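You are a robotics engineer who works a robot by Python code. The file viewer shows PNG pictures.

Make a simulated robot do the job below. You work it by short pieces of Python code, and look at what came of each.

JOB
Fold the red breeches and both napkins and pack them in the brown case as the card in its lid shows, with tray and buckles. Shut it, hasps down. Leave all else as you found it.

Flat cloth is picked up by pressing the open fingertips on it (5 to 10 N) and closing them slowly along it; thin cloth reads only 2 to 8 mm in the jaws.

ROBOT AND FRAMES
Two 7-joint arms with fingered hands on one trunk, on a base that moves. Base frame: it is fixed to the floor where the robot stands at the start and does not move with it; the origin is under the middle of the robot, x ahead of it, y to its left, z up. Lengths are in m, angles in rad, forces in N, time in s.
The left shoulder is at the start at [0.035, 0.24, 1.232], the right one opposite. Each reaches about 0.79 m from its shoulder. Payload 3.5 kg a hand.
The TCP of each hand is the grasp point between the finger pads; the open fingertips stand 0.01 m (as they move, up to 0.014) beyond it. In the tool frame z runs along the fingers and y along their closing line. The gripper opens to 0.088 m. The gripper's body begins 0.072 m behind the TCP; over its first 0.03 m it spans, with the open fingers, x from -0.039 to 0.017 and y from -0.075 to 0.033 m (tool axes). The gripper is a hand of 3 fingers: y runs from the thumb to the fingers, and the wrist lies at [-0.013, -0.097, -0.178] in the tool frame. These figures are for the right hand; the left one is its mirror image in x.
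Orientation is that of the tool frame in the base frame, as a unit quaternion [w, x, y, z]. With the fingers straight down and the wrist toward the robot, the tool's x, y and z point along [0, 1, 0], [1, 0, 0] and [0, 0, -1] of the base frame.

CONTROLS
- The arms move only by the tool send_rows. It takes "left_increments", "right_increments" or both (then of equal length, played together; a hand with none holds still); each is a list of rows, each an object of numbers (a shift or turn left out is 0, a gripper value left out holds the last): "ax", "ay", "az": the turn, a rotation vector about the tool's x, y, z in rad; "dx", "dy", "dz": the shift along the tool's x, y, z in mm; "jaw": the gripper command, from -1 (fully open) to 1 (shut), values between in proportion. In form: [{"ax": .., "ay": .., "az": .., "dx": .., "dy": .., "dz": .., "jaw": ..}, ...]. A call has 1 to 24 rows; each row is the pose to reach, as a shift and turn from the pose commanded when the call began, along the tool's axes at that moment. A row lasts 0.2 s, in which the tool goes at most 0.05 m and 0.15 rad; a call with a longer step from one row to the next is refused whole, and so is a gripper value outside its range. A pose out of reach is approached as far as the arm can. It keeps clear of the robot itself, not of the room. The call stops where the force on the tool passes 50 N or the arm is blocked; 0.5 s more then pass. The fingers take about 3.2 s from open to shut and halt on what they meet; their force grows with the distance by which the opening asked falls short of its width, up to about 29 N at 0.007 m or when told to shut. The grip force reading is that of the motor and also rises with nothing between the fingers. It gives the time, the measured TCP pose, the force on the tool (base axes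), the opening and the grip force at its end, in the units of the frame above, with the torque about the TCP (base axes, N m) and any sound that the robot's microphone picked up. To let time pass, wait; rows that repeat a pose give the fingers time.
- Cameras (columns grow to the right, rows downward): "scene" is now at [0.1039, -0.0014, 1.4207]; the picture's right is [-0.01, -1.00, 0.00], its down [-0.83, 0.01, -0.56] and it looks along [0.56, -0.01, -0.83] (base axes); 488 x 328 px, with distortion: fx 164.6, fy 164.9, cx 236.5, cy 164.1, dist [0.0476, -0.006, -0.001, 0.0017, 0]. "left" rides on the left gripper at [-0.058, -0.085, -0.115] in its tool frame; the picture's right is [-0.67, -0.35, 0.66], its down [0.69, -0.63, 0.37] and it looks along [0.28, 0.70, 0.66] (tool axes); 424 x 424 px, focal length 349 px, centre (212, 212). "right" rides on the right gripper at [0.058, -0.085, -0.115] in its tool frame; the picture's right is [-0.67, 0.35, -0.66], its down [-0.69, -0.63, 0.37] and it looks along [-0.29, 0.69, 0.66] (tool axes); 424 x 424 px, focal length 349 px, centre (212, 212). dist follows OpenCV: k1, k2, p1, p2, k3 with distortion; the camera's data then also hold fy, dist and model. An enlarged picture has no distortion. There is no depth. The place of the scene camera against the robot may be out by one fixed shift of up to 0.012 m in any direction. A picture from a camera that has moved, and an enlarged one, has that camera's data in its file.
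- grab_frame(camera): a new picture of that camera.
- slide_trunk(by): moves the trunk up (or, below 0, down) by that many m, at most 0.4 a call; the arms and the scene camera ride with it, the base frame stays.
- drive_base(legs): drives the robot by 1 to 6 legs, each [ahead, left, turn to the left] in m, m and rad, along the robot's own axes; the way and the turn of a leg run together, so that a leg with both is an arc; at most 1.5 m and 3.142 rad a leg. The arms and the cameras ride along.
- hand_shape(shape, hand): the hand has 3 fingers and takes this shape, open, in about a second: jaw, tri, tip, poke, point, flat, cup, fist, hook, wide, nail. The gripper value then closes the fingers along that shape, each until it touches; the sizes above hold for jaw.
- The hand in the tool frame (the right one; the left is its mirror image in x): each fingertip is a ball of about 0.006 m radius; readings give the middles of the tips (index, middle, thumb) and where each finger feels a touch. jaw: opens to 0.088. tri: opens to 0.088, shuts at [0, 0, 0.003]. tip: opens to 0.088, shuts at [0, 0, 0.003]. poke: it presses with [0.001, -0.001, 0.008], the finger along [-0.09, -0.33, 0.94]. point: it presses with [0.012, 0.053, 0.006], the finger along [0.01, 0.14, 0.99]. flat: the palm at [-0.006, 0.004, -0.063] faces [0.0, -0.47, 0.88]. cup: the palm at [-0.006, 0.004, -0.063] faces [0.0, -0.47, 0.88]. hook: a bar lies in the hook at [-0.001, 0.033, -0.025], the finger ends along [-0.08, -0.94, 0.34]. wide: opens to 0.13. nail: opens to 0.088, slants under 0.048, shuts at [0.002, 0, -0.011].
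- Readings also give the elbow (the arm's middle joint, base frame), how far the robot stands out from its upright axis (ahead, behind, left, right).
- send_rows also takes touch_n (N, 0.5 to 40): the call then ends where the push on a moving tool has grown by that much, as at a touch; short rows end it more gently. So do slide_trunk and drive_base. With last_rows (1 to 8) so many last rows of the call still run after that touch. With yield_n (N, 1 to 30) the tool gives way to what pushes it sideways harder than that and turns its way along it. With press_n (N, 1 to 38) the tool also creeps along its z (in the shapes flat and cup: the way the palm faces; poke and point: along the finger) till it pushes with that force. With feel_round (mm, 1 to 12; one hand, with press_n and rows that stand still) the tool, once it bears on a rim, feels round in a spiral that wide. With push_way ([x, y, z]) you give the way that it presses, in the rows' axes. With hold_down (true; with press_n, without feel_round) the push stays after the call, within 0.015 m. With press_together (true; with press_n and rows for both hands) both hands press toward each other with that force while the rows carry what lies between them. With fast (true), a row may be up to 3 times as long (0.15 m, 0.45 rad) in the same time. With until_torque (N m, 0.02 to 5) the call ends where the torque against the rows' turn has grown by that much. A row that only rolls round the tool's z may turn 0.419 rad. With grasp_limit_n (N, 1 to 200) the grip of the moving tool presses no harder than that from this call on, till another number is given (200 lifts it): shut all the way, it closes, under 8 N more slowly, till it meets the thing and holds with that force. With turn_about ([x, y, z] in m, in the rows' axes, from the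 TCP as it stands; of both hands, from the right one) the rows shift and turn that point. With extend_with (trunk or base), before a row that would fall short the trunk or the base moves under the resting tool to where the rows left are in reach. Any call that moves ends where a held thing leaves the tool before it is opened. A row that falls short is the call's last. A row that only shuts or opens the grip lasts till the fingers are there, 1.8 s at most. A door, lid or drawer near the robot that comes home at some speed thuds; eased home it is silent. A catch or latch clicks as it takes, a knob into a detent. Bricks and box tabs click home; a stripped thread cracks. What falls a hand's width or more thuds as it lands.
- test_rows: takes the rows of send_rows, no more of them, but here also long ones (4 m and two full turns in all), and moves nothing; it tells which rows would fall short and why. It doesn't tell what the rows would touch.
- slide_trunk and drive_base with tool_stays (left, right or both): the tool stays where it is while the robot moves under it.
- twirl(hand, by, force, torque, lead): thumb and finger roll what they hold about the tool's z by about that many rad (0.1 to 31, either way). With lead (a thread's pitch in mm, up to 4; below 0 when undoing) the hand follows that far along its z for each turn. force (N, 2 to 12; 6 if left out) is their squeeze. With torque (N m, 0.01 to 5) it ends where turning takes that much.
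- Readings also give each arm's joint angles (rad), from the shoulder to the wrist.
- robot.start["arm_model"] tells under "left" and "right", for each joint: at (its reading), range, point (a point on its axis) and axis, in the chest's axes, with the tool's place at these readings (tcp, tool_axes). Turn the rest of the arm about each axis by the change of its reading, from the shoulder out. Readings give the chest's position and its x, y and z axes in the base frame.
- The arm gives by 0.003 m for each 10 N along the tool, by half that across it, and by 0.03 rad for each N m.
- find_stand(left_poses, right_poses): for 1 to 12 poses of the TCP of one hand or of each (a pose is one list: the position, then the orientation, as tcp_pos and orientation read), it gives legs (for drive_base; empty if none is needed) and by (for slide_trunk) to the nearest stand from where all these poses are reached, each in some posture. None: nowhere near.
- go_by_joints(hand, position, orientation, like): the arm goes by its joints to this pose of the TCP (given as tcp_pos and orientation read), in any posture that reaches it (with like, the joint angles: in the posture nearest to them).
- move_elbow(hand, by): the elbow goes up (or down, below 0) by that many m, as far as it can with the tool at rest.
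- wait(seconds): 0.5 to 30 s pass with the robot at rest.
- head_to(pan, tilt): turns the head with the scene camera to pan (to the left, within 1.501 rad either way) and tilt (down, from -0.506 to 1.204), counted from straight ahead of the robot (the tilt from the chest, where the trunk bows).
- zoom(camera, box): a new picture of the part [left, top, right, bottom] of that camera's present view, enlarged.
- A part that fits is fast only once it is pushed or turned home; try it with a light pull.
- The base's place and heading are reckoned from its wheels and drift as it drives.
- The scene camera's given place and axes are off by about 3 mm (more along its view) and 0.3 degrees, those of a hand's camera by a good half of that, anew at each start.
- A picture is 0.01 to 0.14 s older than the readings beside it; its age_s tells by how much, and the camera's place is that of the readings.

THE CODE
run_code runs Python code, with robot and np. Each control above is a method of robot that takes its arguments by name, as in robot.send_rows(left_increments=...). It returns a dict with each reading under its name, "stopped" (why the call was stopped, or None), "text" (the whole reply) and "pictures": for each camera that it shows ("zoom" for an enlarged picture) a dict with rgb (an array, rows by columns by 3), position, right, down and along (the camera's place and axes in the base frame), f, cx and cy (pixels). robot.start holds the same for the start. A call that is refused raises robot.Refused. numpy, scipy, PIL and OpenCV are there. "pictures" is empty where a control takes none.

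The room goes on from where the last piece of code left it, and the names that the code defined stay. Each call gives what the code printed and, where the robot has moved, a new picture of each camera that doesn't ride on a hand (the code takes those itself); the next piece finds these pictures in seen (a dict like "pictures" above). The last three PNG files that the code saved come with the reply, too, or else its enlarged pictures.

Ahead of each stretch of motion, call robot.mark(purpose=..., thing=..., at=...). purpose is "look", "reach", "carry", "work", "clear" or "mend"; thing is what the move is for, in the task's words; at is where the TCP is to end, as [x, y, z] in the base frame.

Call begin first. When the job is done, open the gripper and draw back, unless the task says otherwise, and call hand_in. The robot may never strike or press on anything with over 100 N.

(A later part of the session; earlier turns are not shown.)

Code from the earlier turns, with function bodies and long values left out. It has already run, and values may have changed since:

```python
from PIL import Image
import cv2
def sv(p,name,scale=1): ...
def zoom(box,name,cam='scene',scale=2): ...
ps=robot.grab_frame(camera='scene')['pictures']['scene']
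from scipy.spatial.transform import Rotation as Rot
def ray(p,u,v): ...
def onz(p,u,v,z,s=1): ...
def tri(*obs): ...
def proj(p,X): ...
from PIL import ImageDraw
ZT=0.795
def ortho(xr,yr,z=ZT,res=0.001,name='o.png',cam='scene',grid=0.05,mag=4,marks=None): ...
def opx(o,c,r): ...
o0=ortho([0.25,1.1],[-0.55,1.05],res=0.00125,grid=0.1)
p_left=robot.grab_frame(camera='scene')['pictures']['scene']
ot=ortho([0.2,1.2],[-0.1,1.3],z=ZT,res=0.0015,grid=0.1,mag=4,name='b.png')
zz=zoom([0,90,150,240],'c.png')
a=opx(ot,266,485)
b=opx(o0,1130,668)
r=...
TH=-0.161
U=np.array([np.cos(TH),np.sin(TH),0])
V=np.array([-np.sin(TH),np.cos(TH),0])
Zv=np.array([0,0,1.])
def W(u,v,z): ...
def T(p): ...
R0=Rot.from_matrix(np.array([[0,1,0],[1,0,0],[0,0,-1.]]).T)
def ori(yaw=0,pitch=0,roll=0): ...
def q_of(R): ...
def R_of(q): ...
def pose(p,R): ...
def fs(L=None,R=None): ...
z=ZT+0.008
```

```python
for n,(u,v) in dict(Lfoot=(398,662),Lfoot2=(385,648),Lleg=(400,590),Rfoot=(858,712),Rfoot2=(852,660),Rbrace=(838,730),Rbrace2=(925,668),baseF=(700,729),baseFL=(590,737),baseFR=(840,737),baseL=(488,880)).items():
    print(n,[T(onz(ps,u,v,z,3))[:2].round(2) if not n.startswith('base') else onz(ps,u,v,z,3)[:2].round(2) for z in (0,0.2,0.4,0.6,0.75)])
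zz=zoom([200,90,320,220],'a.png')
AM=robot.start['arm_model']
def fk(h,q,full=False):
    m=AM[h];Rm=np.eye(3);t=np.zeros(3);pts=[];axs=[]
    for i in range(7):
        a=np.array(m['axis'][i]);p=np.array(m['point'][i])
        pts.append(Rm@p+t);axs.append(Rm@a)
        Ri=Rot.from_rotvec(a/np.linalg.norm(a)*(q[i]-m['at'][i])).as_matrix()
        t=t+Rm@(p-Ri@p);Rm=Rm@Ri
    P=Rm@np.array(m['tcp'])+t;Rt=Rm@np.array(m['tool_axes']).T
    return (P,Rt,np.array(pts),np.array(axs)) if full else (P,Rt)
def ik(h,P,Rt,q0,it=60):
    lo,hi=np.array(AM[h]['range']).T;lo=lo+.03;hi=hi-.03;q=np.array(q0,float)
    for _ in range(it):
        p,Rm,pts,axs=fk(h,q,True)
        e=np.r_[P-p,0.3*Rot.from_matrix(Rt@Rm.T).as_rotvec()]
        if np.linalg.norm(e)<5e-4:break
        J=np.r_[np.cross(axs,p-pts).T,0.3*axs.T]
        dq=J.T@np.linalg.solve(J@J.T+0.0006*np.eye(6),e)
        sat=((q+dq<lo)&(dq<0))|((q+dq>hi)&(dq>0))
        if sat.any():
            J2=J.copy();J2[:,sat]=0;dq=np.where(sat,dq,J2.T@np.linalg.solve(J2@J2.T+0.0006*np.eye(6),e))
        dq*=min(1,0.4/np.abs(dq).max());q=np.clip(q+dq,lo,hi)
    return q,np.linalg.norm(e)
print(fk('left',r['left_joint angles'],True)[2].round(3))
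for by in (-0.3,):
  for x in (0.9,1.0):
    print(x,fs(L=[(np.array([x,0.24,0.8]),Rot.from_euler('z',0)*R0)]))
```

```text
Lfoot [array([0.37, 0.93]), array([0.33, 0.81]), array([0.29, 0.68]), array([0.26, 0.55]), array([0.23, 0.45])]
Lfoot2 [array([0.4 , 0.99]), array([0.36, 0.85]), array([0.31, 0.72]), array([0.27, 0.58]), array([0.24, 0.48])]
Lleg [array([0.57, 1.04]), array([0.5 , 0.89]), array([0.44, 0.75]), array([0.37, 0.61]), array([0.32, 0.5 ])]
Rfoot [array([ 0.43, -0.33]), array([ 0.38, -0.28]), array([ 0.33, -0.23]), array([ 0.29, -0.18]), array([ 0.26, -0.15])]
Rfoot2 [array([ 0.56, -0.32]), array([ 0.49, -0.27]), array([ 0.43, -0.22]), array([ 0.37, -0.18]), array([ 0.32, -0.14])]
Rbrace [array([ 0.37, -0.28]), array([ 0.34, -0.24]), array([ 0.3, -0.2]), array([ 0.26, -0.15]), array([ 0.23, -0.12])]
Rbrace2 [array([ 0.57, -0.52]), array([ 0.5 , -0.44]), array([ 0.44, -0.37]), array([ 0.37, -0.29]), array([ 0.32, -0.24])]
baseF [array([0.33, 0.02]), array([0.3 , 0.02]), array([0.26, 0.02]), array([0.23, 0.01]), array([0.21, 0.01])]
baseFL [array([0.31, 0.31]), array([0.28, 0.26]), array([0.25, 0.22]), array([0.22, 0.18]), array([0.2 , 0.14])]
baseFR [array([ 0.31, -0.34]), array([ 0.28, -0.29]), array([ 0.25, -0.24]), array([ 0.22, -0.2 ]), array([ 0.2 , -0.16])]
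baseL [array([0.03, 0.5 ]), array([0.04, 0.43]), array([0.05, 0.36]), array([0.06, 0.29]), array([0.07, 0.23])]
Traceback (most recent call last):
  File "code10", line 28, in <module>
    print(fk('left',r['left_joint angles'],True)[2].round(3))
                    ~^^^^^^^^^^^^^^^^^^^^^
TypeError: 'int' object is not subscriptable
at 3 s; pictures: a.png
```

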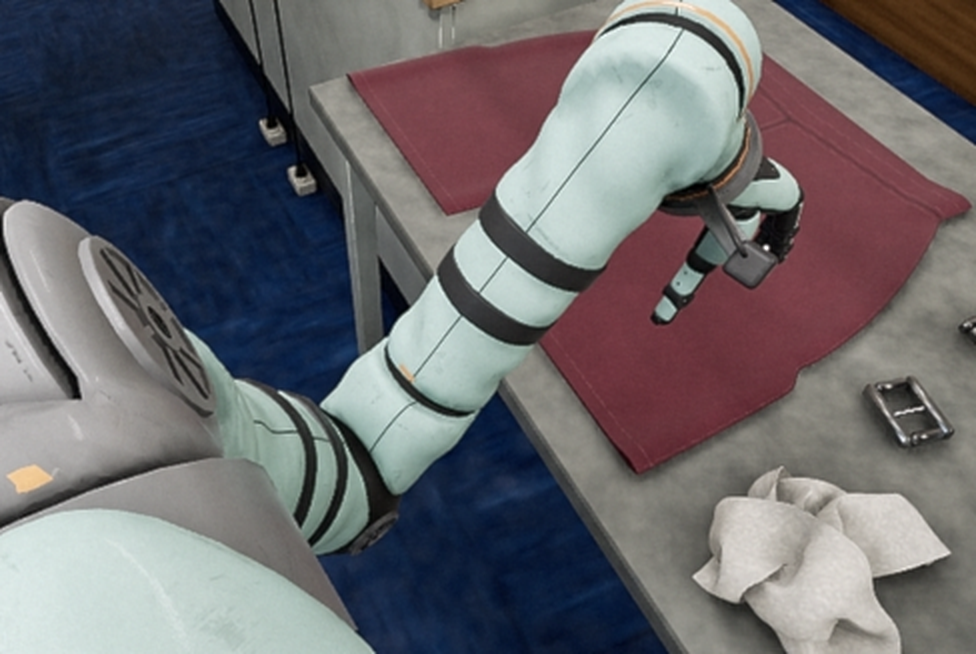

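```python
z=ZT+0.008
def fs2(L=None,R=None):
    kw={}
    if L: kw['left_poses']=[pose(*x) for x in L]
    if R: kw['right_poses']=[pose(*x) for x in R]
    r=robot.find_stand(**kw)
    if r['legs'] is None: return None
    x,y,h=ST['robot x, y, heading']
    for a,l,t in r['legs']:
        x+=a*np.cos(h)-l*np.sin(h);y+=a*np.sin(h)+l*np.cos(h);h+=t
    return r['legs'],T([x,y]),round(np.degrees(h-TH)),r['by']
ST=robot.start
import time
t0=time.time()
for yl,yr in [(0,0),(0,30),(-45,30),(-90,45)]:
    print('A start',yl,yr,fs2(L=[(W(.42,.94,z),ori(yl))],R=[(W(.82,.84,z),ori(yr))]))
    print('A end',yl,yr,fs2(L=[(W(.42,.35,z),ori(yl))],R=[(W(.82,.46,z),ori(yr))]))
for yl,yr in [(0,0),(0,45),(-30,90)]:
    print('B start',yl,yr,fs2(R=[(W(.42,.94,z),ori(yr))],L=[(W(.82,.84,z),ori(yl))]))
    print('B end',yl,yr,fs2(R=[(W(.42,.35,z),ori(yr))],L=[(W(.82,.46,z),ori(yl))]))
print(time.time()-t0)
print(fk('left',ST['left_joint angles'],True)[2].round(3))
```

```text
A start 0 0 ([[0.225, 0.6, 0.0], [0.0, 0.0, 0.524]], array([0.1273, 0.6307]), 39, -0.2)
A end 0 0 ([[0.15, 0.075, 0.0], [0.0, 0.0, 1.047]], array([0.1385, 0.1005]), 69, -0.2)
A start 0 30 ([[0.225, 0.6, 0.0], [0.0, 0.0, 0.524]], array([0.1273, 0.6307]), 39, -0.2)
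A end 0 30 ([[0.15, 0.15, 0.0], [0.0, 0.0, 1.047]], array([0.1264, 0.1745]), 69, -0.1)
A start -45 30 ([[0.225, 0.6, 0.0], [0.0, 0.0, 0.524]], array([0.1273, 0.6307]), 39, -0.2)
A end -45 30 ([[0.15, 0.225, 0.0], [0.0, 0.0, 0.524]], array([0.1142, 0.2485]), 39, -0.2)
A start -90 45 ([[0.225, 0.6, 0.0], [0.0, 0.0, 0.524]], array([0.1273, 0.6307]), 39, -0.2)
A end -90 45 ([[0.225, 0.3, 0.0], [0.0, 0.0, 0.262]], array([0.176 , 0.3347]), 24, -0.2)
B start 0 0 ([[0.375, 1.125, 0.0], [0.0, 0.0, -1.047]], array([0.1902, 1.1731]), -51, -0.2)
B end 0 0 ([[0.15, 0.225, 0.0], [0.0, 0.0, -0.262]], array([0.1142, 0.2485]), -6, -0.2)
B start 0 45 ([[0.225, 1.05, 0.0], [0.0, 0.0, -1.047]], array([0.0543, 1.0748]), -51, -0.3)
B end 0 45 ([[0.15, 0.15, 0.0], [0.0, 0.0, -0.262]], array([0.1264, 0.1745]), -6, -0.2)
B start -30 90 ([[0.15, 0.825, 0.0], [0.0, 0.0, -0.524]], array([0.0168, 0.8406]), -21, -0.3)
B end -30 90 ([[0.225, 0.15, 0.0]], array([0.2004, 0.1867]), 9, -0.2)
3.4690144062042236
[[ 0.038  0.173  0.001]
 [ 0.045  0.24   0.002]
 [ 0.079  0.262 -0.078]
 [ 0.185  0.313 -0.256]
 [ 0.257  0.309 -0.192]
 [ 0.357  0.288 -0.027]
 [ 0.393  0.288 -0.069]]
at 3 s; pictures: scene
```

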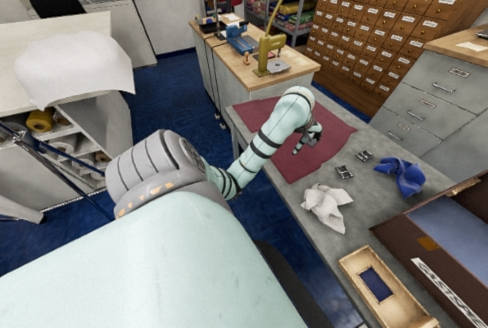

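```python
from scipy.interpolate import PchipInterpolator
from scipy.spatial.transform import Slerp
def upd(r):
    global ST
    if isinstance(r,dict) and 'left_tcp_pos' in r: ST=r
    return r
def cur(h): return np.array(ST[h+'_tcp_pos'],float),R_of(ST[h+'_orientation'])
def ypr(R):
    e=(R*R0.inv()).as_euler('ZXY'); return np.degrees([e[0]-TH,-e[2],e[1]]).round(1)
def show(r=None):
    r=r or ST
    print('t',r['t'],'stopped:',r.get('stopped'))
    for h in('left','right'):
        print(' ',h,'T',T(r[h+'_tcp_pos']),'ypr',ypr(R_of(r[h+'_orientation'])),'F',r[h+'_force'],'w',r[h+'_width'],'g',r[h+'_grip_force'],'elb',T(r[h+'_elbow']).round(2),'q',np.round(r[h+'_joint angles'],2))
    b=r['robot x, y, heading'];print('  base',T(b[:2]),round(np.degrees(b[2]-TH),1),'chest',T(r['chest position']),'bow',round(float(np.arcsin(-r['chest axes'][0][2])),3),'trunk',r['trunk travel left (down, up)'],'out',r['stands out'])
    known=('t:','left_tcp','left_ori','left_force','left_torque','left_width','left_grip_f','left_shape','left_fingertips','left_joint','left_elbow','right_tcp','right_ori','right_force','right_torque','right_width','right_grip_f','right_shape','right_fingertips','right_joint','right_elbow','trunk travel','robot x','stands out','chest','head pan')
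    for l in r['text'].split('\n'):
        if not l.startswith(known): print('  >',l)
def path(L=None,R=None,step=0.04,rstep=0.13,ease=True,minrows=1):
    """waypoints (pos,Rot[,jaw]); same number for both hands. returns dict hand->list of (p,R,jaw)"""
    hs={h:w for h,w in(('left',L),('right',R)) if w}
    n=len(next(iter(hs.values())));cost=np.zeros(n);D={}
    for h,w in hs.items():
        p0,r0=cur(h);P=np.array([p0]+[x[0] if x[0] is not None else p0 for x in w]);Rs=Rot.concatenate([r0]+[x[1] if x[1] is not None else r0 for x in w])
        cost=np.maximum(cost,np.maximum(np.linalg.norm(np.diff(P,axis=0),axis=1)/step,(Rs[:-1].inv()*Rs[1:]).magnitude()/rstep))
        D[h]=(P,Rs,[x[2] if len(x)>2 else None for x in w])
    s=np.r_[0,np.cumsum(np.maximum(cost,1e-3))]
    N=max(minrows,int(np.ceil(s[-1]*(1.12 if ease else 1)-1e-6)))
    while True:
        t=np.arange(1,N+1)/N
        if ease and N>=4:
            w_=np.ones(N);w_[0]=w_[-1]=0.5
            if N>=8:w_[0]=w_[-1]=0.35;w_[1]=w_[-2]=0.75
            t=np.cumsum(w_)/w_.sum()
        ss=np.minimum(t*s[-1],s[-1]);out={};ok=True
        for h,(P,Rs,J) in D.items():
            pp=PchipInterpolator(s,P)(ss) if len(s)>2 else P[0]+np.outer(ss/s[-1],P[1]-P[0]);rr=Slerp(s,Rs)(ss)
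            seg=np.clip(np.searchsorted(s,ss-1e-9)-1,0,n-1)
            out[h]=[(pp[i],rr[i],J[seg[i]]) for i in range(N)]
            ra=Rot.concatenate([Rs[0],rr])
            if np.linalg.norm(np.diff(np.r_[P[:1],pp],axis=0),axis=1).max()>min(0.047,step*1.2) or (ra[:-1].inv()*ra[1:]).magnitude().max()>min(0.143,rstep*1.2): ok=False
        if ok: return out
        N+=1
def rows_of(h,seq):
    p0,r0=cur(h);rows=[]
    for p,R,j in seq:
        d=r0.inv().apply(p-p0)*1000;a=(r0.inv()*R).as_rotvec()
        row=dict(dx=float(d[0]),dy=float(d[1]),dz=float(d[2]),ax=float(a[0]),ay=float(a[1]),az=float(a[2]))
        if j is not None: row['jaw']=float(j)
        rows.append(row)
    return rows
def play(pa,**kw):
    N=len(next(iter(pa.values())));k=int(np.ceil(N/24));b=np.linspace(0,N,k+1).round().astype(int)
    for i in range(k):
        r=upd(robot.send_rows(**{h+'_increments':rows_of(h,s[b[i]:b[i+1]]) for h,s in pa.items()},**kw))
        if r['stopped']: break
    return r
def go(L=None,R=None,step=0.04,rstep=0.13,ease=True,minrows=1,quiet=False,**kw):
    r=play(path(L,R,step,rstep,ease,minrows),**kw)
    if not quiet: show(r)
    return r
def test(L=None,R=None):
    pa=path(L,R);N=len(next(iter(pa.values())));idx=np.unique(np.linspace(0,N-1,min(N,24)).round().astype(int))
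    r=robot.test_rows(**{h+'_increments':rows_of(h,[s[i] for i in idx]) for h,s in pa.items()});print(len(idx),'rows:',r['text'])
def jw(w): return float(np.clip(1-2*w/0.088,-1,1))
def drive_to(u,v,hd,**kw):
    x,y,h=ST['robot x, y, heading'];p=W(u,v,0)[:2]-[x,y];t=(TH+np.radians(hd)-h+np.pi)%(2*np.pi)-np.pi
    d=Rot.from_euler('z',-h).apply([p[0],p[1],0])[:2]
    if abs(t)>1e-3:
        A=np.array([[np.sin(t),-(1-np.cos(t))],[1-np.cos(t),np.sin(t)]])/t;d=np.linalg.solve(A,d)
    r=upd(robot.drive_base(legs=[[float(d[0]),float(d[1]),float(t)]],**kw));show(r);return r
def rel(x,y,z,yaw=0,pitch=0,roll=0):
    bx,by,h=ST['robot x, y, heading']
    return (np.array([bx,by,0])+Rot.from_euler('z',h).apply([x,y,z]),ori(np.degrees(h-TH)+yaw,pitch,roll))
upd(robot.head_to(pan=-0.1,tilt=0.95))
show()
test(L=[rel(0.43,0.20,1.12,-10)],R=[rel(0.45,-0.42,1.08,-10),rel(0.52,-0.30,1.12,-30)][1:])
```

```text
t 4.8 stopped: None
  left T [0.3941 0.3423 1.004 ] ypr [ 9.2 -0.2  0.1] F [-0.1, -0.3, 0.0] w 0.0877 g 0.0 elb [0.11 0.33 0.97] q [ 0.39  0.26  0.15  2.2   1.18 -2.42  1.04]
  right T [ 0.4888 -0.4091  0.9694] ypr [ 8.9 -0.2 -0. ] F [0.7, -0.6, -0.1] w 0.0877 g 0.1 elb [ 0.24 -0.26  0.98] q [ 0.56  0.16  1.    1.9   1.1  -2.41  0.14]
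  base [0.0027 0.0022] 9.3 chest [-0.0096 -0.002   1.2324] bow 0.061 trunk [-0.308, 0.147] out [0.51, 0.23, 0.37, 0.55]
8 rows: every row is in reach
left fingertips at the last pose, as now bent (base frame): [[0.478, 0.189, 1.12], [0.482, 0.203, 1.119], [0.382, 0.211, 1.12]]
right fingertips at the last pose, as now bent (base frame): [[0.567, -0.316, 1.119], [0.561, -0.329, 1.118], [0.479, -0.272, 1.12]]
at 5 s; pictures: scene
```

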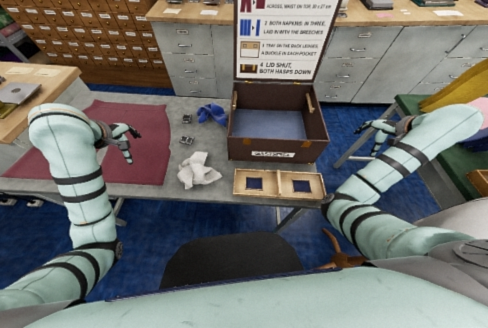

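```python
robot.mark(purpose='reach',thing='red breeches',at=W(.42,.94,ZT+.01).tolist())
go(L=[rel(0.44,0.25,1.07,-3),rel(0.43,0.20,1.12,-10)],R=[rel(0.43,-0.46,1.06,-8),rel(0.52,-0.32,1.12,-30)])
drive_to(0.11,0.63,39)
```

```text
t 7.8 stopped: None
  left T [0.3931 0.2692 1.121 ] ypr [-0.9  0.  -0.2] F [-0.5, 0.7, 0.5] w 0.0877 g 0.1 elb [0.17 0.47 1.12] q [ 0.8   0.86 -0.25  2.27  1.84 -2.39  1.7 ]
  right T [ 0.5667 -0.2288  1.1209] ypr [-20.5   0.1   0.1] F [-0.5, -0.1, -0.4] w 0.0877 g 0.1 elb [ 0.32 -0.37  1.12] q [ 0.85  0.79 -0.18  1.88  1.64 -2.68  2.04]
  base [0.0027 0.0022] 9.3 chest [-0.009  -0.0016  1.2321] bow 0.061 trunk [-0.308, 0.147] out [0.58, 0.23, 0.51, 0.49]
  > left joints allow a turn about the tool's z of: [1.92, -0.873]
  > right joints allow a turn about the tool's z of: [0.698, -2.269]
t 11.5 stopped: None
  left T [0.3322 1.0569 1.1223] ypr [28.6 -0.  -0.2] F [0.4, -0.8, -0.6] w 0.0877 g 0.0 elb [0.04 1.12 1.12] q [ 0.81  0.87 -0.25  2.27  1.84 -2.39  1.7 ]
  right T [0.7275 0.7086 1.1213] ypr [9.1 0.1 0.2] F [0.4, 2.3, -0.1] w 0.0877 g 0.0 elb [0.58 0.47 1.12] q [ 0.85  0.79 -0.18  1.88  1.64 -2.68  2.04]
  base [0.1198 0.6326] 38.8 chest [0.1153 0.6235 1.2321] bow 0.061 trunk [-0.308, 0.147] out [0.58, 0.26, 0.51, 0.5]
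at 12 s; pictures: scene
```

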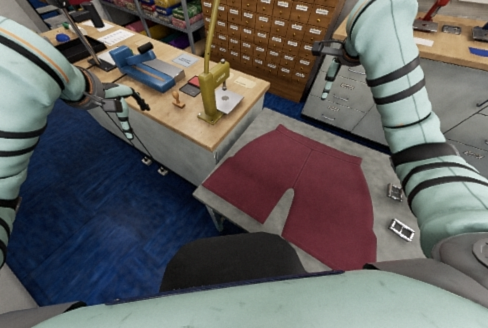

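```python
_ortho=ortho
def toT(p):
    q=dict(p);M=np.array([U,V,Zv])
    for k in('position','right','down','along'): q[k]=M@np.array(p[k])
    return q
def top(ur,vr,z=ZT,res=0.001,name='o.png',cam='scene',grid=0.05,mag=4,marks=None):
    global proj
    p0=proj;M=np.array([U,V,Zv])
    base=robot.grab_frame(camera=cam)['pictures'][cam];bt=toT(base)
    H,Wd=base['rgb'].shape[:2]
    xs=np.arange(ur[1],ur[0],-res); ys=np.arange(vr[1],vr[0],-res)
    X,Y=np.meshgrid(xs,ys,indexing='ij'); P=np.stack([X.ravel(),Y.ravel(),np.full(X.size,z)],1)
    uv=proj(bt,P); dep=((P-bt['position'])@bt['along']);front=(dep>0.02)&(dep>0.4*np.linalg.norm(P-bt['position'],axis=1))
    uv[~front]=-1e4
    def rm(img,w): return cv2.remap(img.astype(np.uint8),w[:,0].reshape(X.shape).astype(np.float32),w[:,1].reshape(X.shape).astype(np.float32),cv2.INTER_CUBIC).reshape(-1,3)
    out=rm(base['rgb'],uv)
    ok=(uv[:,0]>=0)&(uv[:,0]<Wd)&(uv[:,1]>=0)&(uv[:,1]<H)
    if mag>1 and ok.any():
        tw,th=Wd/mag,H/mag;u0,v0=uv[ok].min(0);u1,v1=uv[ok].max(0);best=np.full(len(P),-1.0)
        for a in np.arange(u0-3,u1,tw*.85):
            for b in np.arange(v0-3,v1,th*.85):
                a_=max(0,min(a,Wd-tw));b_=max(0,min(b,H-th))
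                ins=ok&(uv[:,0]>=a_)&(uv[:,0]<a_+tw)&(uv[:,1]>=b_)&(uv[:,1]<b_+th)
                if ins.sum()<20: continue
                zp=toT(robot.zoom(camera=cam,box=[float(a_),float(b_),float(a_+tw),float(b_+th)])['pictures']['zoom'])
                w=proj(zp,P);h2,w2=zp['rgb'].shape[:2]
                m=np.minimum(np.minimum(w[:,0],w2-1-w[:,0]),np.minimum(w[:,1],h2-1-w[:,1]))
                sel=(m>1)&(m>best)&front;out[sel]=rm(zp['rgb'],w)[sel];best[sel]=m[sel]
    raw=out.reshape(X.shape+(3,)).copy()
    im=Image.fromarray(raw.copy());d=ImageDraw.Draw(im,'RGBA')
    if grid:
        for x in np.arange(np.ceil(ur[0]/grid)*grid,ur[1],grid):
            r=(ur[1]-x)/res;d.line([(0,r),(im.width,r)],fill=(255,255,0,60));d.text((2,r-11),'%.2f'%x,fill=(255,255,0,255))
        for y in np.arange(np.ceil(vr[0]/grid)*grid,vr[1],grid):
            c=(vr[1]-y)/res;d.line([(c,0),(c,im.height)],fill=(255,255,0,60));d.text((c+2,2),'%.2f'%y,fill=(255,255,0,255))
    for m in (marks or []):
        c=(vr[1]-m[1])/res;r=(ur[1]-m[0])/res;d.ellipse([c-3,r-3,c+3,r+3],outline=(0,255,0,255))
    im.save(name)
    return dict(raw=raw,xr=ur,yr=vr,res=res,z=z,cam=bt)
o1=top([0.28,1.0],[0.15,1.05],res=0.001,name='a.png')
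z1=zoom([190,150,272,205],'b.png'); z2=zoom([240,180,322,235],'c.png')
```

```text
at 12 s; pictures: a.png, b.png, c.png
```

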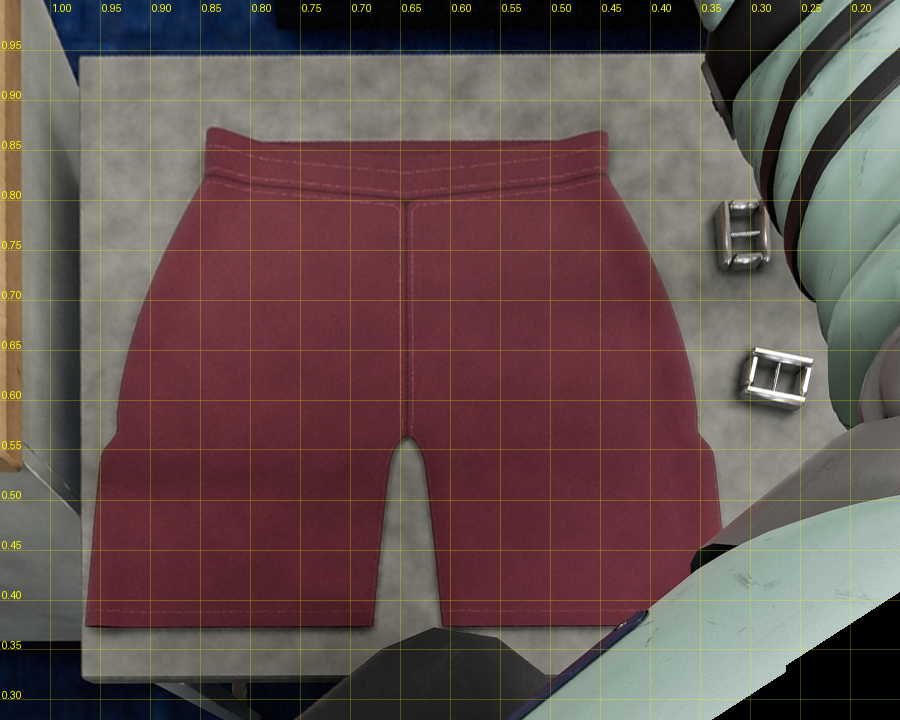

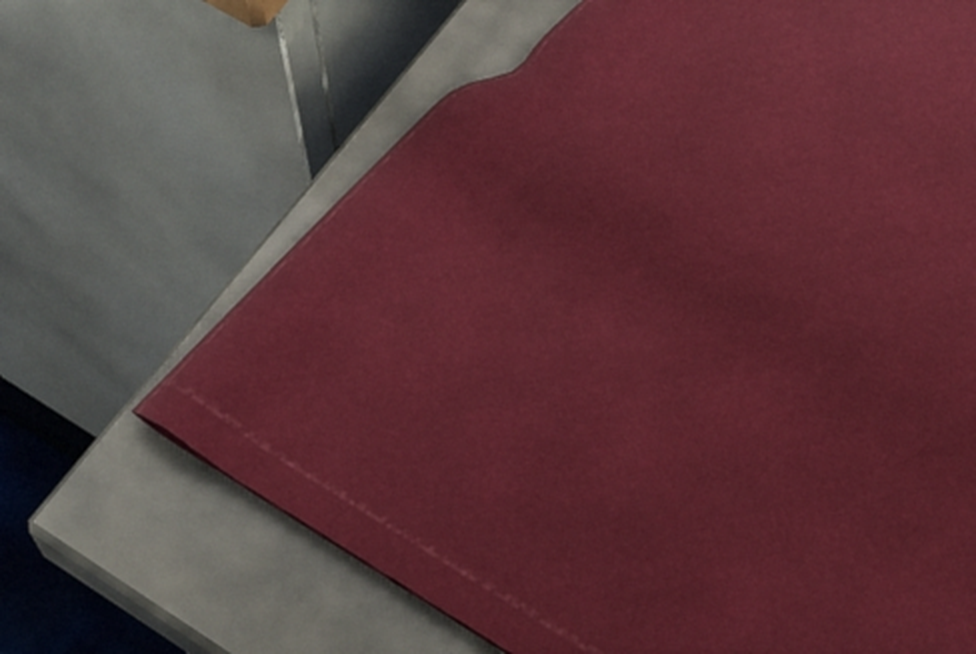

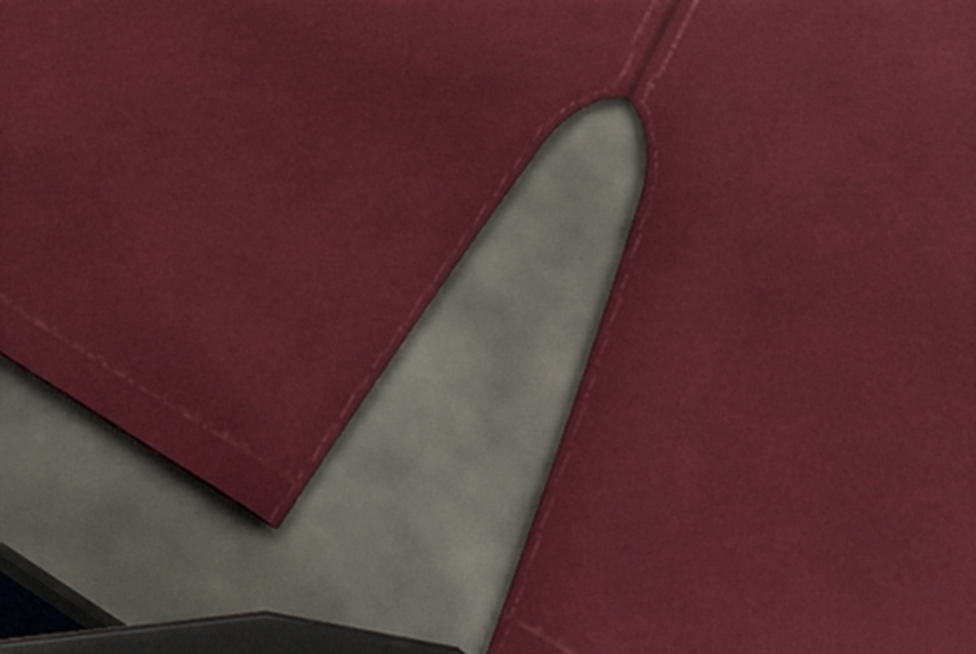

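```python
robot.mark(purpose='reach',thing='red breeches',at=W(.42,.94,ZT+.01).tolist())
r=upd(robot.slide_trunk(by=-0.08));show()
```

```text
t 13.0 stopped: None
  left T [0.3319 1.0589 1.0422] ypr [28.8 -0.  -0.2] F [0.6, -0.8, -0.4] w 0.0877 g 0.0 elb [-0.01  1.16  1.18] q [ 1.22  1.41 -0.76  2.38  1.72 -1.67  1.63]
  right T [0.7276 0.7099 1.0427] ypr [ 8.9  0.2 -0.1] F [-1.6, 1.4, -0.5] w 0.0877 g 0.0 elb [0.61 0.4  1.17] q [ 1.21  1.35 -0.78  2.01  1.7  -2.02  2.04]
  base [0.1199 0.6324] 38.8 chest [0.134  0.6404 1.15  ] bow 0.141 trunk [-0.228, 0.227] out [0.58, 0.26, 0.56, 0.56]
at 13 s; pictures: scene
```

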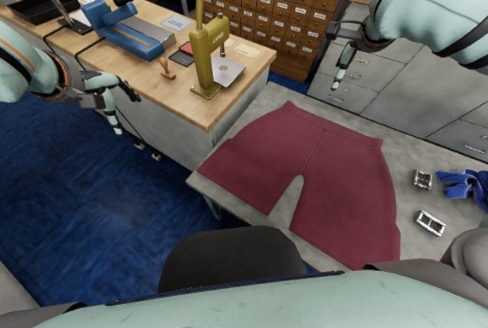

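```python
def toB(p,st):
    bx,by,h=st['robot x, y, heading'];Rz=Rot.from_euler('z',-h);q=dict(p)
    q['position']=Rz.apply(np.array(p['position'])-[bx,by,0])
    for k in('right','down','along'): q[k]=Rz.apply(p[k])
    return q
pn=toB(robot.grab_frame(camera='scene')['pictures']['scene'],ST)
sv(pn,'b.png',3)
for z_ in (0.95,0.9,0.85,0.8,0.75,0.7):
    print(z_+0.08,onz(ps,700,729,z_+0.08,3).round(3),onz(p_left,535,483,z_+0.08,2).round(3),'now',z_,onz(pn,240,227,z_).round(3))
o2=top([0.2,1.0],[0.15,1.05],res=0.001,name='a.png')
for yl in (0,20):
  for yr in (0,-10):
    test(L=[(W(.40,.97,.92),ori(yl)),(W(.43,.935,.80),ori(yl))],R=[(W(.80,.82,.92),ori(yr)),(W(.815,.82,.80),ori(yr))])
```

```text
1.03 [0.165 0.006 1.03 ] [0.15  0.113 1.03 ] now 0.95 [ 0.185 -0.028  0.95 ]
0.98 [0.173 0.006 0.98 ] [0.161 0.119 0.98 ] now 0.9 [ 0.191 -0.031  0.9  ]
0.9299999999999999 [0.181 0.007 0.93 ] [0.171 0.124 0.93 ] now 0.85 [ 0.196 -0.033  0.85 ]
0.88 [0.189 0.008 0.88 ] [0.182 0.13  0.88 ] now 0.8 [ 0.202 -0.035  0.8  ]
0.83 [0.197 0.009 0.83 ] [0.192 0.135 0.83 ] now 0.75 [ 0.208 -0.038  0.75 ]
0.7799999999999999 [0.205 0.01  0.78 ] [0.203 0.141 0.78 ] now 0.7 [ 0.214 -0.04   0.7  ]
10 rows: every row is in reach
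left fingertips at the last pose, as now bent (base frame): [[0.622, 0.841, 0.798], [0.625, 0.854, 0.797], [0.525, 0.862, 0.798]]
right fingertips at the last pose, as now bent (base frame): [[0.985, 0.677, 0.797], [0.983, 0.663, 0.796], [0.886, 0.688, 0.798]]
10 rows: every row is in reach
left fingertips at the last pose, as now bent (base frame): [[0.622, 0.841, 0.798], [0.625, 0.854, 0.797], [0.525, 0.862, 0.798]]
right fingertips at the last pose, as now bent (base frame): [[0.983, 0.669, 0.797], [0.98, 0.655, 0.796], [0.888, 0.697, 0.798]]
10 rows: every row is in reach
left fingertips at the last pose, as now bent (base frame): [[0.623, 0.858, 0.798], [0.622, 0.872, 0.797], [0.525, 0.844, 0.798]]
right fingertips at the last pose, as now bent (base frame): [[0.985, 0.677, 0.797], [0.983, 0.663, 0.796], [0.886, 0.688, 0.798]]
10 rows: every row is in reach
left fingertips at the last pose, as now bent (base frame): [[0.623, 0.858, 0.798], [0.622, 0.872, 0.797], [0.525, 0.844, 0.798]]
right fingertips at the last pose, as now bent (base frame): [[0.983, 0.669, 0.797], [0.98, 0.655, 0.796], [0.888, 0.697, 0.798]]
at 13 s; pictures: scene, b.png, a.png
```

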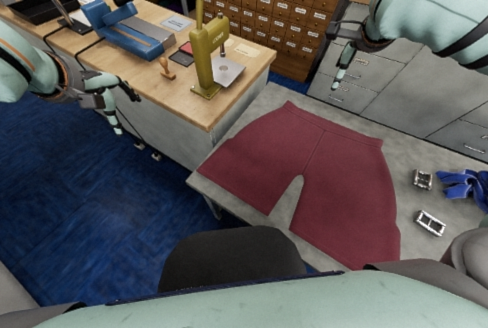

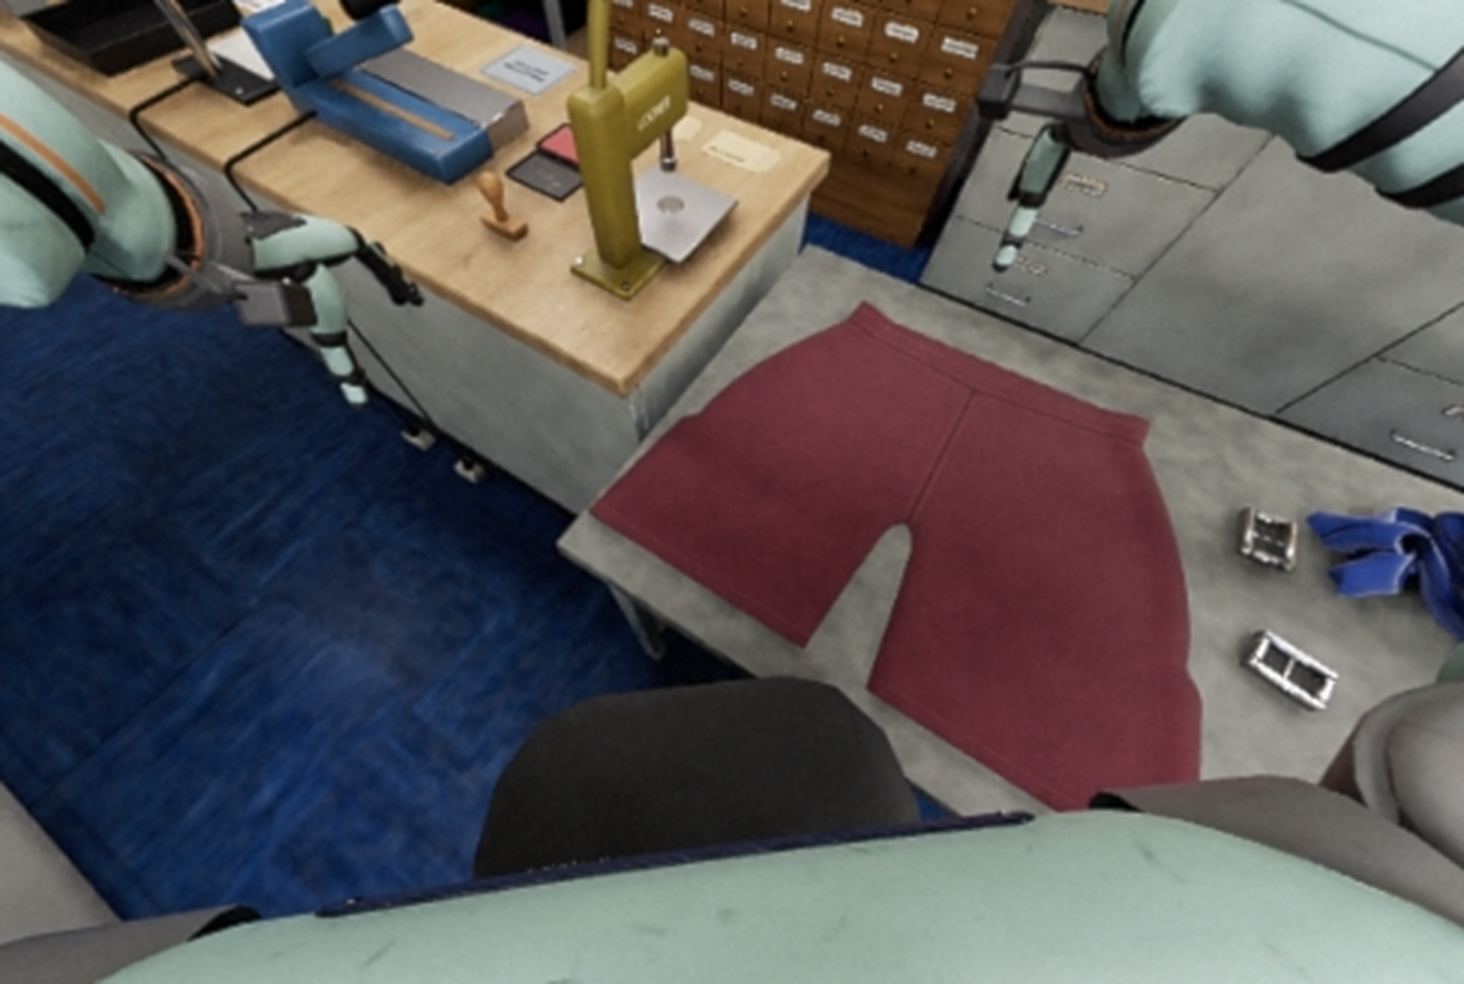

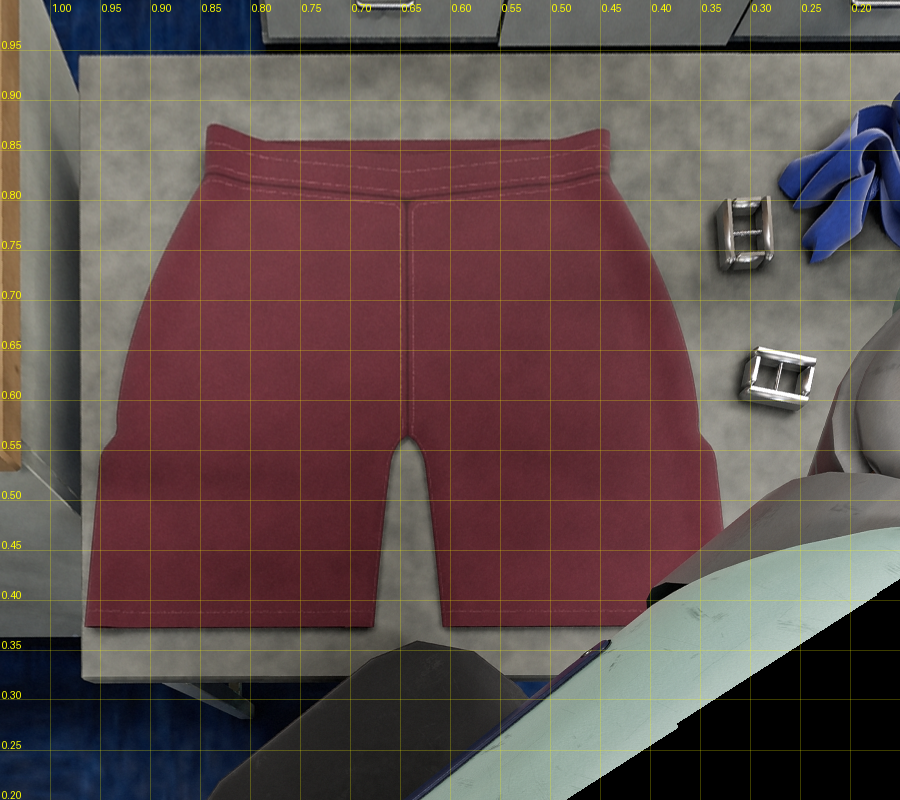

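```python
def tips(h,st=None):
    st=st or ST;return np.array(st[h+'_tcp_pos'])+R_of(st[h+'_orientation']).apply(st[h+'_fingertips'])
def zoom_at(X,half,name,cam='scene',scale=2,marks=None):
    b=robot.grab_frame(camera=cam)['pictures'][cam];u,v=proj(b,X)[0];H,Wd=b['rgb'].shape[:2];hv=half*H/Wd
    u=min(max(u,half),Wd-half);v=min(max(v,hv),H-hv)
    z=robot.zoom(camera=cam,box=[float(u-half),float(v-hv),float(u+half),float(v+hv)])['pictures']['zoom']
    im=Image.fromarray(z['rgb'].astype(np.uint8));im=im.resize((int(im.width*scale),int(im.height*scale)),Image.LANCZOS);d=ImageDraw.Draw(im)
    for m in (marks if marks is not None else []):
        a,b_=(proj(z,m)[0]+.5)*scale-.5;rr=0.006*z['f']*scale/((m-z['position'])@z['along']);d.ellipse([a-rr,b_-rr,a+rr,b_+rr],outline=(255,0,0))
    im.save(name);return z
zl=zoom_at(tips('left').mean(0),41,'a.png',marks=tips('left'))
zr=zoom_at(tips('right').mean(0),41,'b.png',marks=tips('right'))
print((proj(zl,tips('left'))+.5)*2-.5,(proj(zr,tips('right'))+.5)*2-.5)
pr=robot.grab_frame(camera='right')['pictures']['right'];sv(pr,'c.png',2)
```

```text
[[572.20906329 206.80104819]
 [510.00880761 212.12569514]
 [344.87162855 597.20480328]] [[487.99037917 240.91689007]
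 [549.68339245 251.694896  ]
 [440.92920936 501.93718169]]
at 13 s; pictures: a.png, b.png, c.png
```

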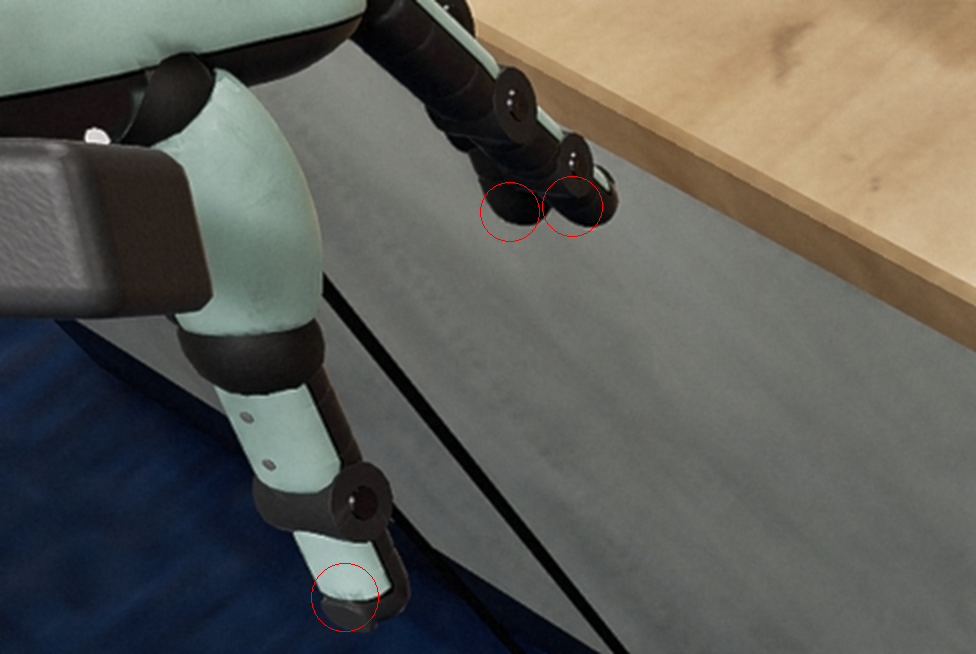

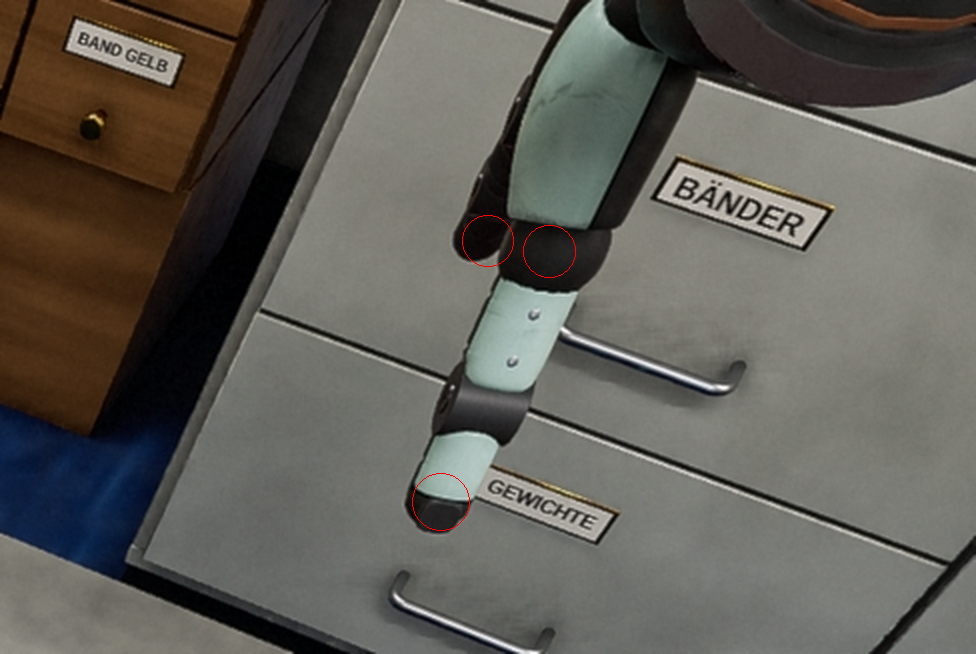

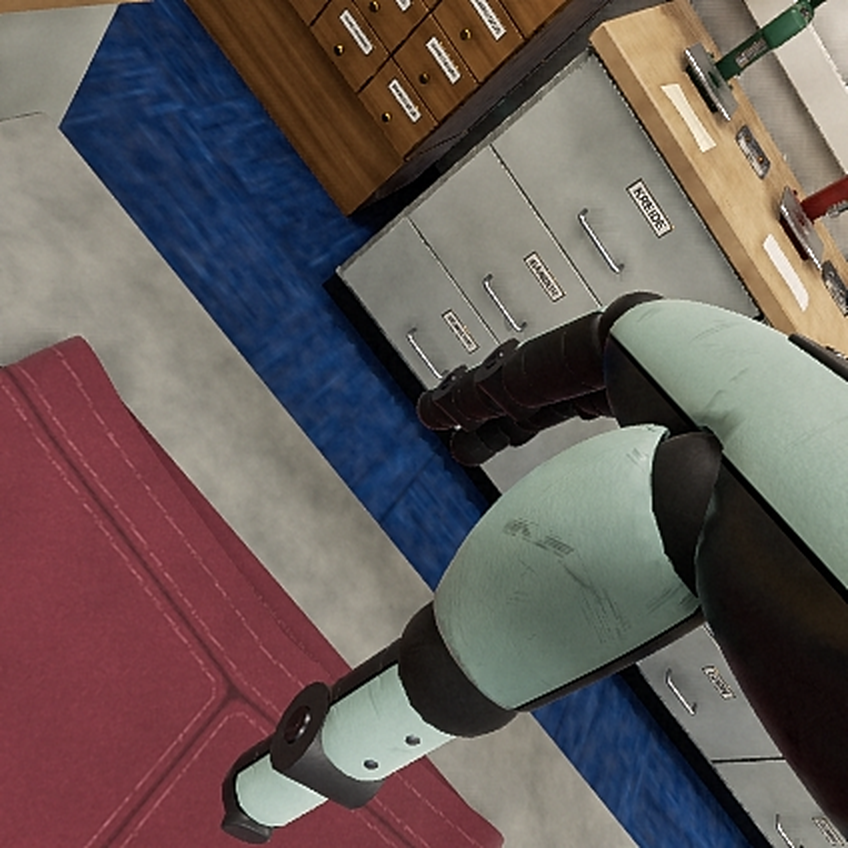

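```python
def chest(u,v,hd,by):
    bow=0.061-by;fw=-0.0128+0.31*(np.sin(bow)-np.sin(0.061));z=1.2324+by*1.03
    Rz=Rot.from_euler('z',TH+np.radians(hd));return W(u,v,z)+Rz.apply([fw,0,0]),(Rz*Rot.from_euler('y',bow)).as_matrix()
print(T(chest(.1199,.6324,38.8,-.08)[0]))
rng=np.random.default_rng(0)
SEEDS=[np.array(x) for x in([0.39,0.26,0.15,2.2,1.18,-2.42,1.04],[1.2,1.35,-0.78,2.0,1.7,-2.0,2.0],[0.85,0.8,-0.2,1.5,1.6,-2.4,1.7],[1.0,0.6,-0.6,1.2,1.0,-1.2,1.0],[1.2,1.2,-1.2,1.5,0.5,-0.8,0.5],[1.0,0.5,-0.3,1.2,2.2,-1.6,2.2])]
def reach(h,p,R,stand,seeds=None):
    C,Rc=chest(*stand);P=Rc.T@(p-C);Rt=Rc.T@R.as_matrix();best=None
    wr=P+Rt@np.array([-0.013 if h=='right' else 0.013,-0.097,-0.178])
    d=np.linalg.norm(wr-np.array([0.045,0.24 if h=='left' else -0.24,0.003]))
    if d>0.585: return None
    lo,hi=np.array(AM[h]['range']).T
    for s in (seeds or SEEDS):
        q,e=ik(h,P,Rt,s,40)
        if e>2e-3: continue
        pts=fk(h,q,True)[2];seg=np.r_[np.linspace(pts[3],pts[5],5),np.linspace(pts[5],P,4),np.linspace(pts[2],pts[3],3)[1:]]
        cl=np.min(np.linalg.norm(np.maximum(np.abs(seg-[0,0,-0.15])-[0.11,0.13,0.25],0),axis=1))-0.05
        m=min(np.min(q-lo),np.min(hi-q));el=C+Rc@pts[3]
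        sc=min(m,0.4)+min(cl,0.05)*6
        if best is None or sc>best[0]: best=(round(sc,2),round(d,3),round(float(m),2),round(float(cl),3),T(el).round(2),q.round(2))
    return best
t0=time.time()
for st in [(0.11,0.25,39,-.08),(0.11,0.15,39,-.08),(0.11,0.15,50,-.08),(0.11,0.10,45,-.08),(0.11,0.20,30,-.08),(0.11,0.08,35,-.08)]:
    print(st)
    for yl,rl in[(0,0),(0,35),(-25,35)]: print('  L',yl,rl,reach('left',W(.462,.355,.83),ori(yl,0,rl),st))
    for rr in(0,55): print('  R',rr,reach('right',W(.78,.463,.825),ori(15,0,rr),st))
st=(.1199,.6324,38.8,-.08)
for rl in(0,-30): print('start L',rl,reach('left',W(.427,.941,.805),ori(0,0,rl),st),'\n R',reach('right',W(.814,.835,.805),ori(-15,0,rl),st))
print(time.time()-t0)
```

```text
[0.1291 0.6398 1.15  ]
(0.11, 0.25, 39, -0.08)
  L 0 0 (0.7, np.float64(0.401), 0.49, 0.079, array([0.19, 0.58, 0.92]), array([ 0.87,  0.09, -1.13,  1.86,  0.82, -1.84,  1.43]))
  L 0 35 (np.float64(0.59), np.float64(0.449), 0.29, 0.058, array([0.28, 0.54, 1.02]), array([ 1.32, -0.11, -1.55,  1.63,  1.16, -2.33,  1.92]))
  L -25 35 (0.7, np.float64(0.403), 0.44, 0.064, array([0.21, 0.57, 0.94]), array([ 0.98,  0.04, -1.38,  1.85,  0.61, -1.93,  1.07]))
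  R 0 (0.7, np.float64(0.524), 1.06, 0.169, array([0.57, 0.16, 1.01]), array([ 1.01,  0.65, -0.74,  1.21,  0.89, -1.48,  1.5 ]))
  R 55 (0.7, np.float64(0.516), 0.92, 0.15, array([0.51, 0.1 , 0.92]), array([ 0.58,  0.51, -0.1 ,  1.22,  1.23, -0.73,  0.79]))
(0.11, 0.15, 39, -0.08)
  L 0 0 (0.7, np.float64(0.388), 0.59, 0.103, array([0.14, 0.51, 0.91]), array([ 0.75,  0.25, -0.9 ,  1.92,  0.86, -1.75,  1.12]))
  L 0 35 (0.7, np.float64(0.412), 0.57, 0.1, array([0.22, 0.51, 0.97]), array([ 1.08,  0.17, -1.36,  1.81,  0.86, -2.22,  1.55]))
  L -25 35 (0.7, np.float64(0.375), 0.54, 0.108, array([0.15, 0.52, 0.92]), array([ 0.82,  0.28, -1.17,  1.98,  0.53, -1.73,  0.73]))
  R 0 None
  R 55 (0.7, np.float64(0.561), 0.8, 0.136, array([0.53, 0.09, 0.96]), array([ 0.85,  0.4 , -0.25,  0.89,  1.14, -0.56,  0.79]))
(0.11, 0.15, 50, -0.08)
  L 0 0 (0.7, np.float64(0.426), 0.48, 0.077, array([0.12, 0.48, 0.92]), array([ 0.83,  0.08, -0.95,  1.75,  0.86, -1.66,  0.96]))
  L 0 35 (0.7, np.float64(0.442), 0.4, 0.078, array([0.18, 0.48, 0.98]), array([ 1.13,  0.  , -1.39,  1.66,  0.76, -2.03,  1.35]))
  L -25 35 (0.7, np.float64(0.408), 0.57, 0.099, array([0.14, 0.52, 0.96]), array([ 1.04,  0.17, -1.32,  1.83,  0.59, -1.57,  0.75]))
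  R 0 (0.7, np.float64(0.547), 1.0, 0.172, array([0.59, 0.16, 1.03]), array([ 1.06,  0.68, -0.77,  1.04,  0.9 , -1.45,  1.57]))
  R 55 (0.7, np.float64(0.522), 0.98, 0.16, array([0.54, 0.07, 0.93]), array([ 0.59,  0.58, -0.12,  1.18,  1.04, -0.61,  1.01]))
(0.11, 0.1, 45, -0.08)
  L 0 0 (0.7, np.float64(0.413), 0.62, 0.099, array([0.11, 0.46, 0.92]), array([ 0.77,  0.22, -0.82,  1.81,  0.91, -1.65,  0.88]))
  L 0 35 (0.7, np.float64(0.42), 0.59, 0.103, array([0.17, 0.47, 0.97]), array([ 1.05,  0.19, -1.29,  1.78,  0.72, -2.  ,  1.27]))
  L -25 35 (0.7, np.float64(0.391), 0.61, 0.106, array([0.1 , 0.47, 0.92]), array([ 0.79,  0.27, -1.06,  1.91,  0.53, -1.55,  0.46]))
  R 0 None
  R 55 (0.7, np.float64(0.566), 0.8, 0.142, array([0.54, 0.08, 0.96]), array([ 0.87,  0.44, -0.27,  0.84,  1.08, -0.5 ,  0.87]))
(0.11, 0.2, 30, -0.08)
  L 0 0 (0.7, np.float64(0.361), 0.47, 0.114, array([0.18, 0.57, 0.92]), array([ 0.75,  0.32, -0.99,  2.04,  0.85, -1.88,  1.42]))
  L 0 35 (0.7, np.float64(0.403), 0.4, 0.052, array([0.19, 0.47, 0.89]), array([ 0.66,  0.  , -1.09,  1.84,  0.47, -2.36,  1.27]))
  L -25 35 (0.7, np.float64(0.36), 0.47, 0.101, array([0.21, 0.57, 0.93]), array([ 0.86,  0.3 , -1.26,  2.04,  0.59, -1.97,  1.06]))
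  R 0 None
  R 55 (0.7, np.float64(0.57), 0.7, 0.123, array([0.51, 0.11, 0.96]), array([ 0.92,  0.29, -0.25,  0.79,  1.28, -0.61,  0.58]))
(0.11, 0.08, 35, -0.08)
  L 0 0 (0.7, np.float64(0.377), 0.55, 0.127, array([0.12, 0.47, 0.91]), array([ 0.65,  0.4 , -0.69,  1.97,  0.93, -1.7 ,  0.94]))
  L 0 35 (0.7, np.float64(0.385), 0.57, 0.141, array([0.21, 0.5 , 1.  ]), array([ 1.12,  0.45, -1.37,  1.94,  0.87, -2.08,  1.53]))
  L -25 35 (0.7, np.float64(0.356), 0.45, 0.148, array([0.13, 0.51, 0.94]), array([ 0.8 ,  0.53, -1.08,  2.06,  0.57, -1.59,  0.67]))
  R 0 None
  R 55 None
start L 0 (0.7, np.float64(0.37), 0.52, 0.127, array([0.06, 1.01, 0.89]), array([ 0.51,  0.41, -0.62,  1.99,  0.92, -1.62,  0.74])) 
 R (0.7, np.float64(0.568), 0.81, 0.153, array([0.58, 0.6 , 1.04]), array([ 1.18,  0.53, -0.95,  0.84,  0.97, -1.61,  2.01]))
start L -30 (0.7, np.float64(0.415), 0.7, 0.109, array([0.06, 0.98, 0.87]), array([ 0.43,  0.3 , -0.3 ,  1.78,  1.4 , -1.59,  0.51])) 
 R None
0.26296234130859375
at 13 s; pictures: none, as the robot has not moved
```

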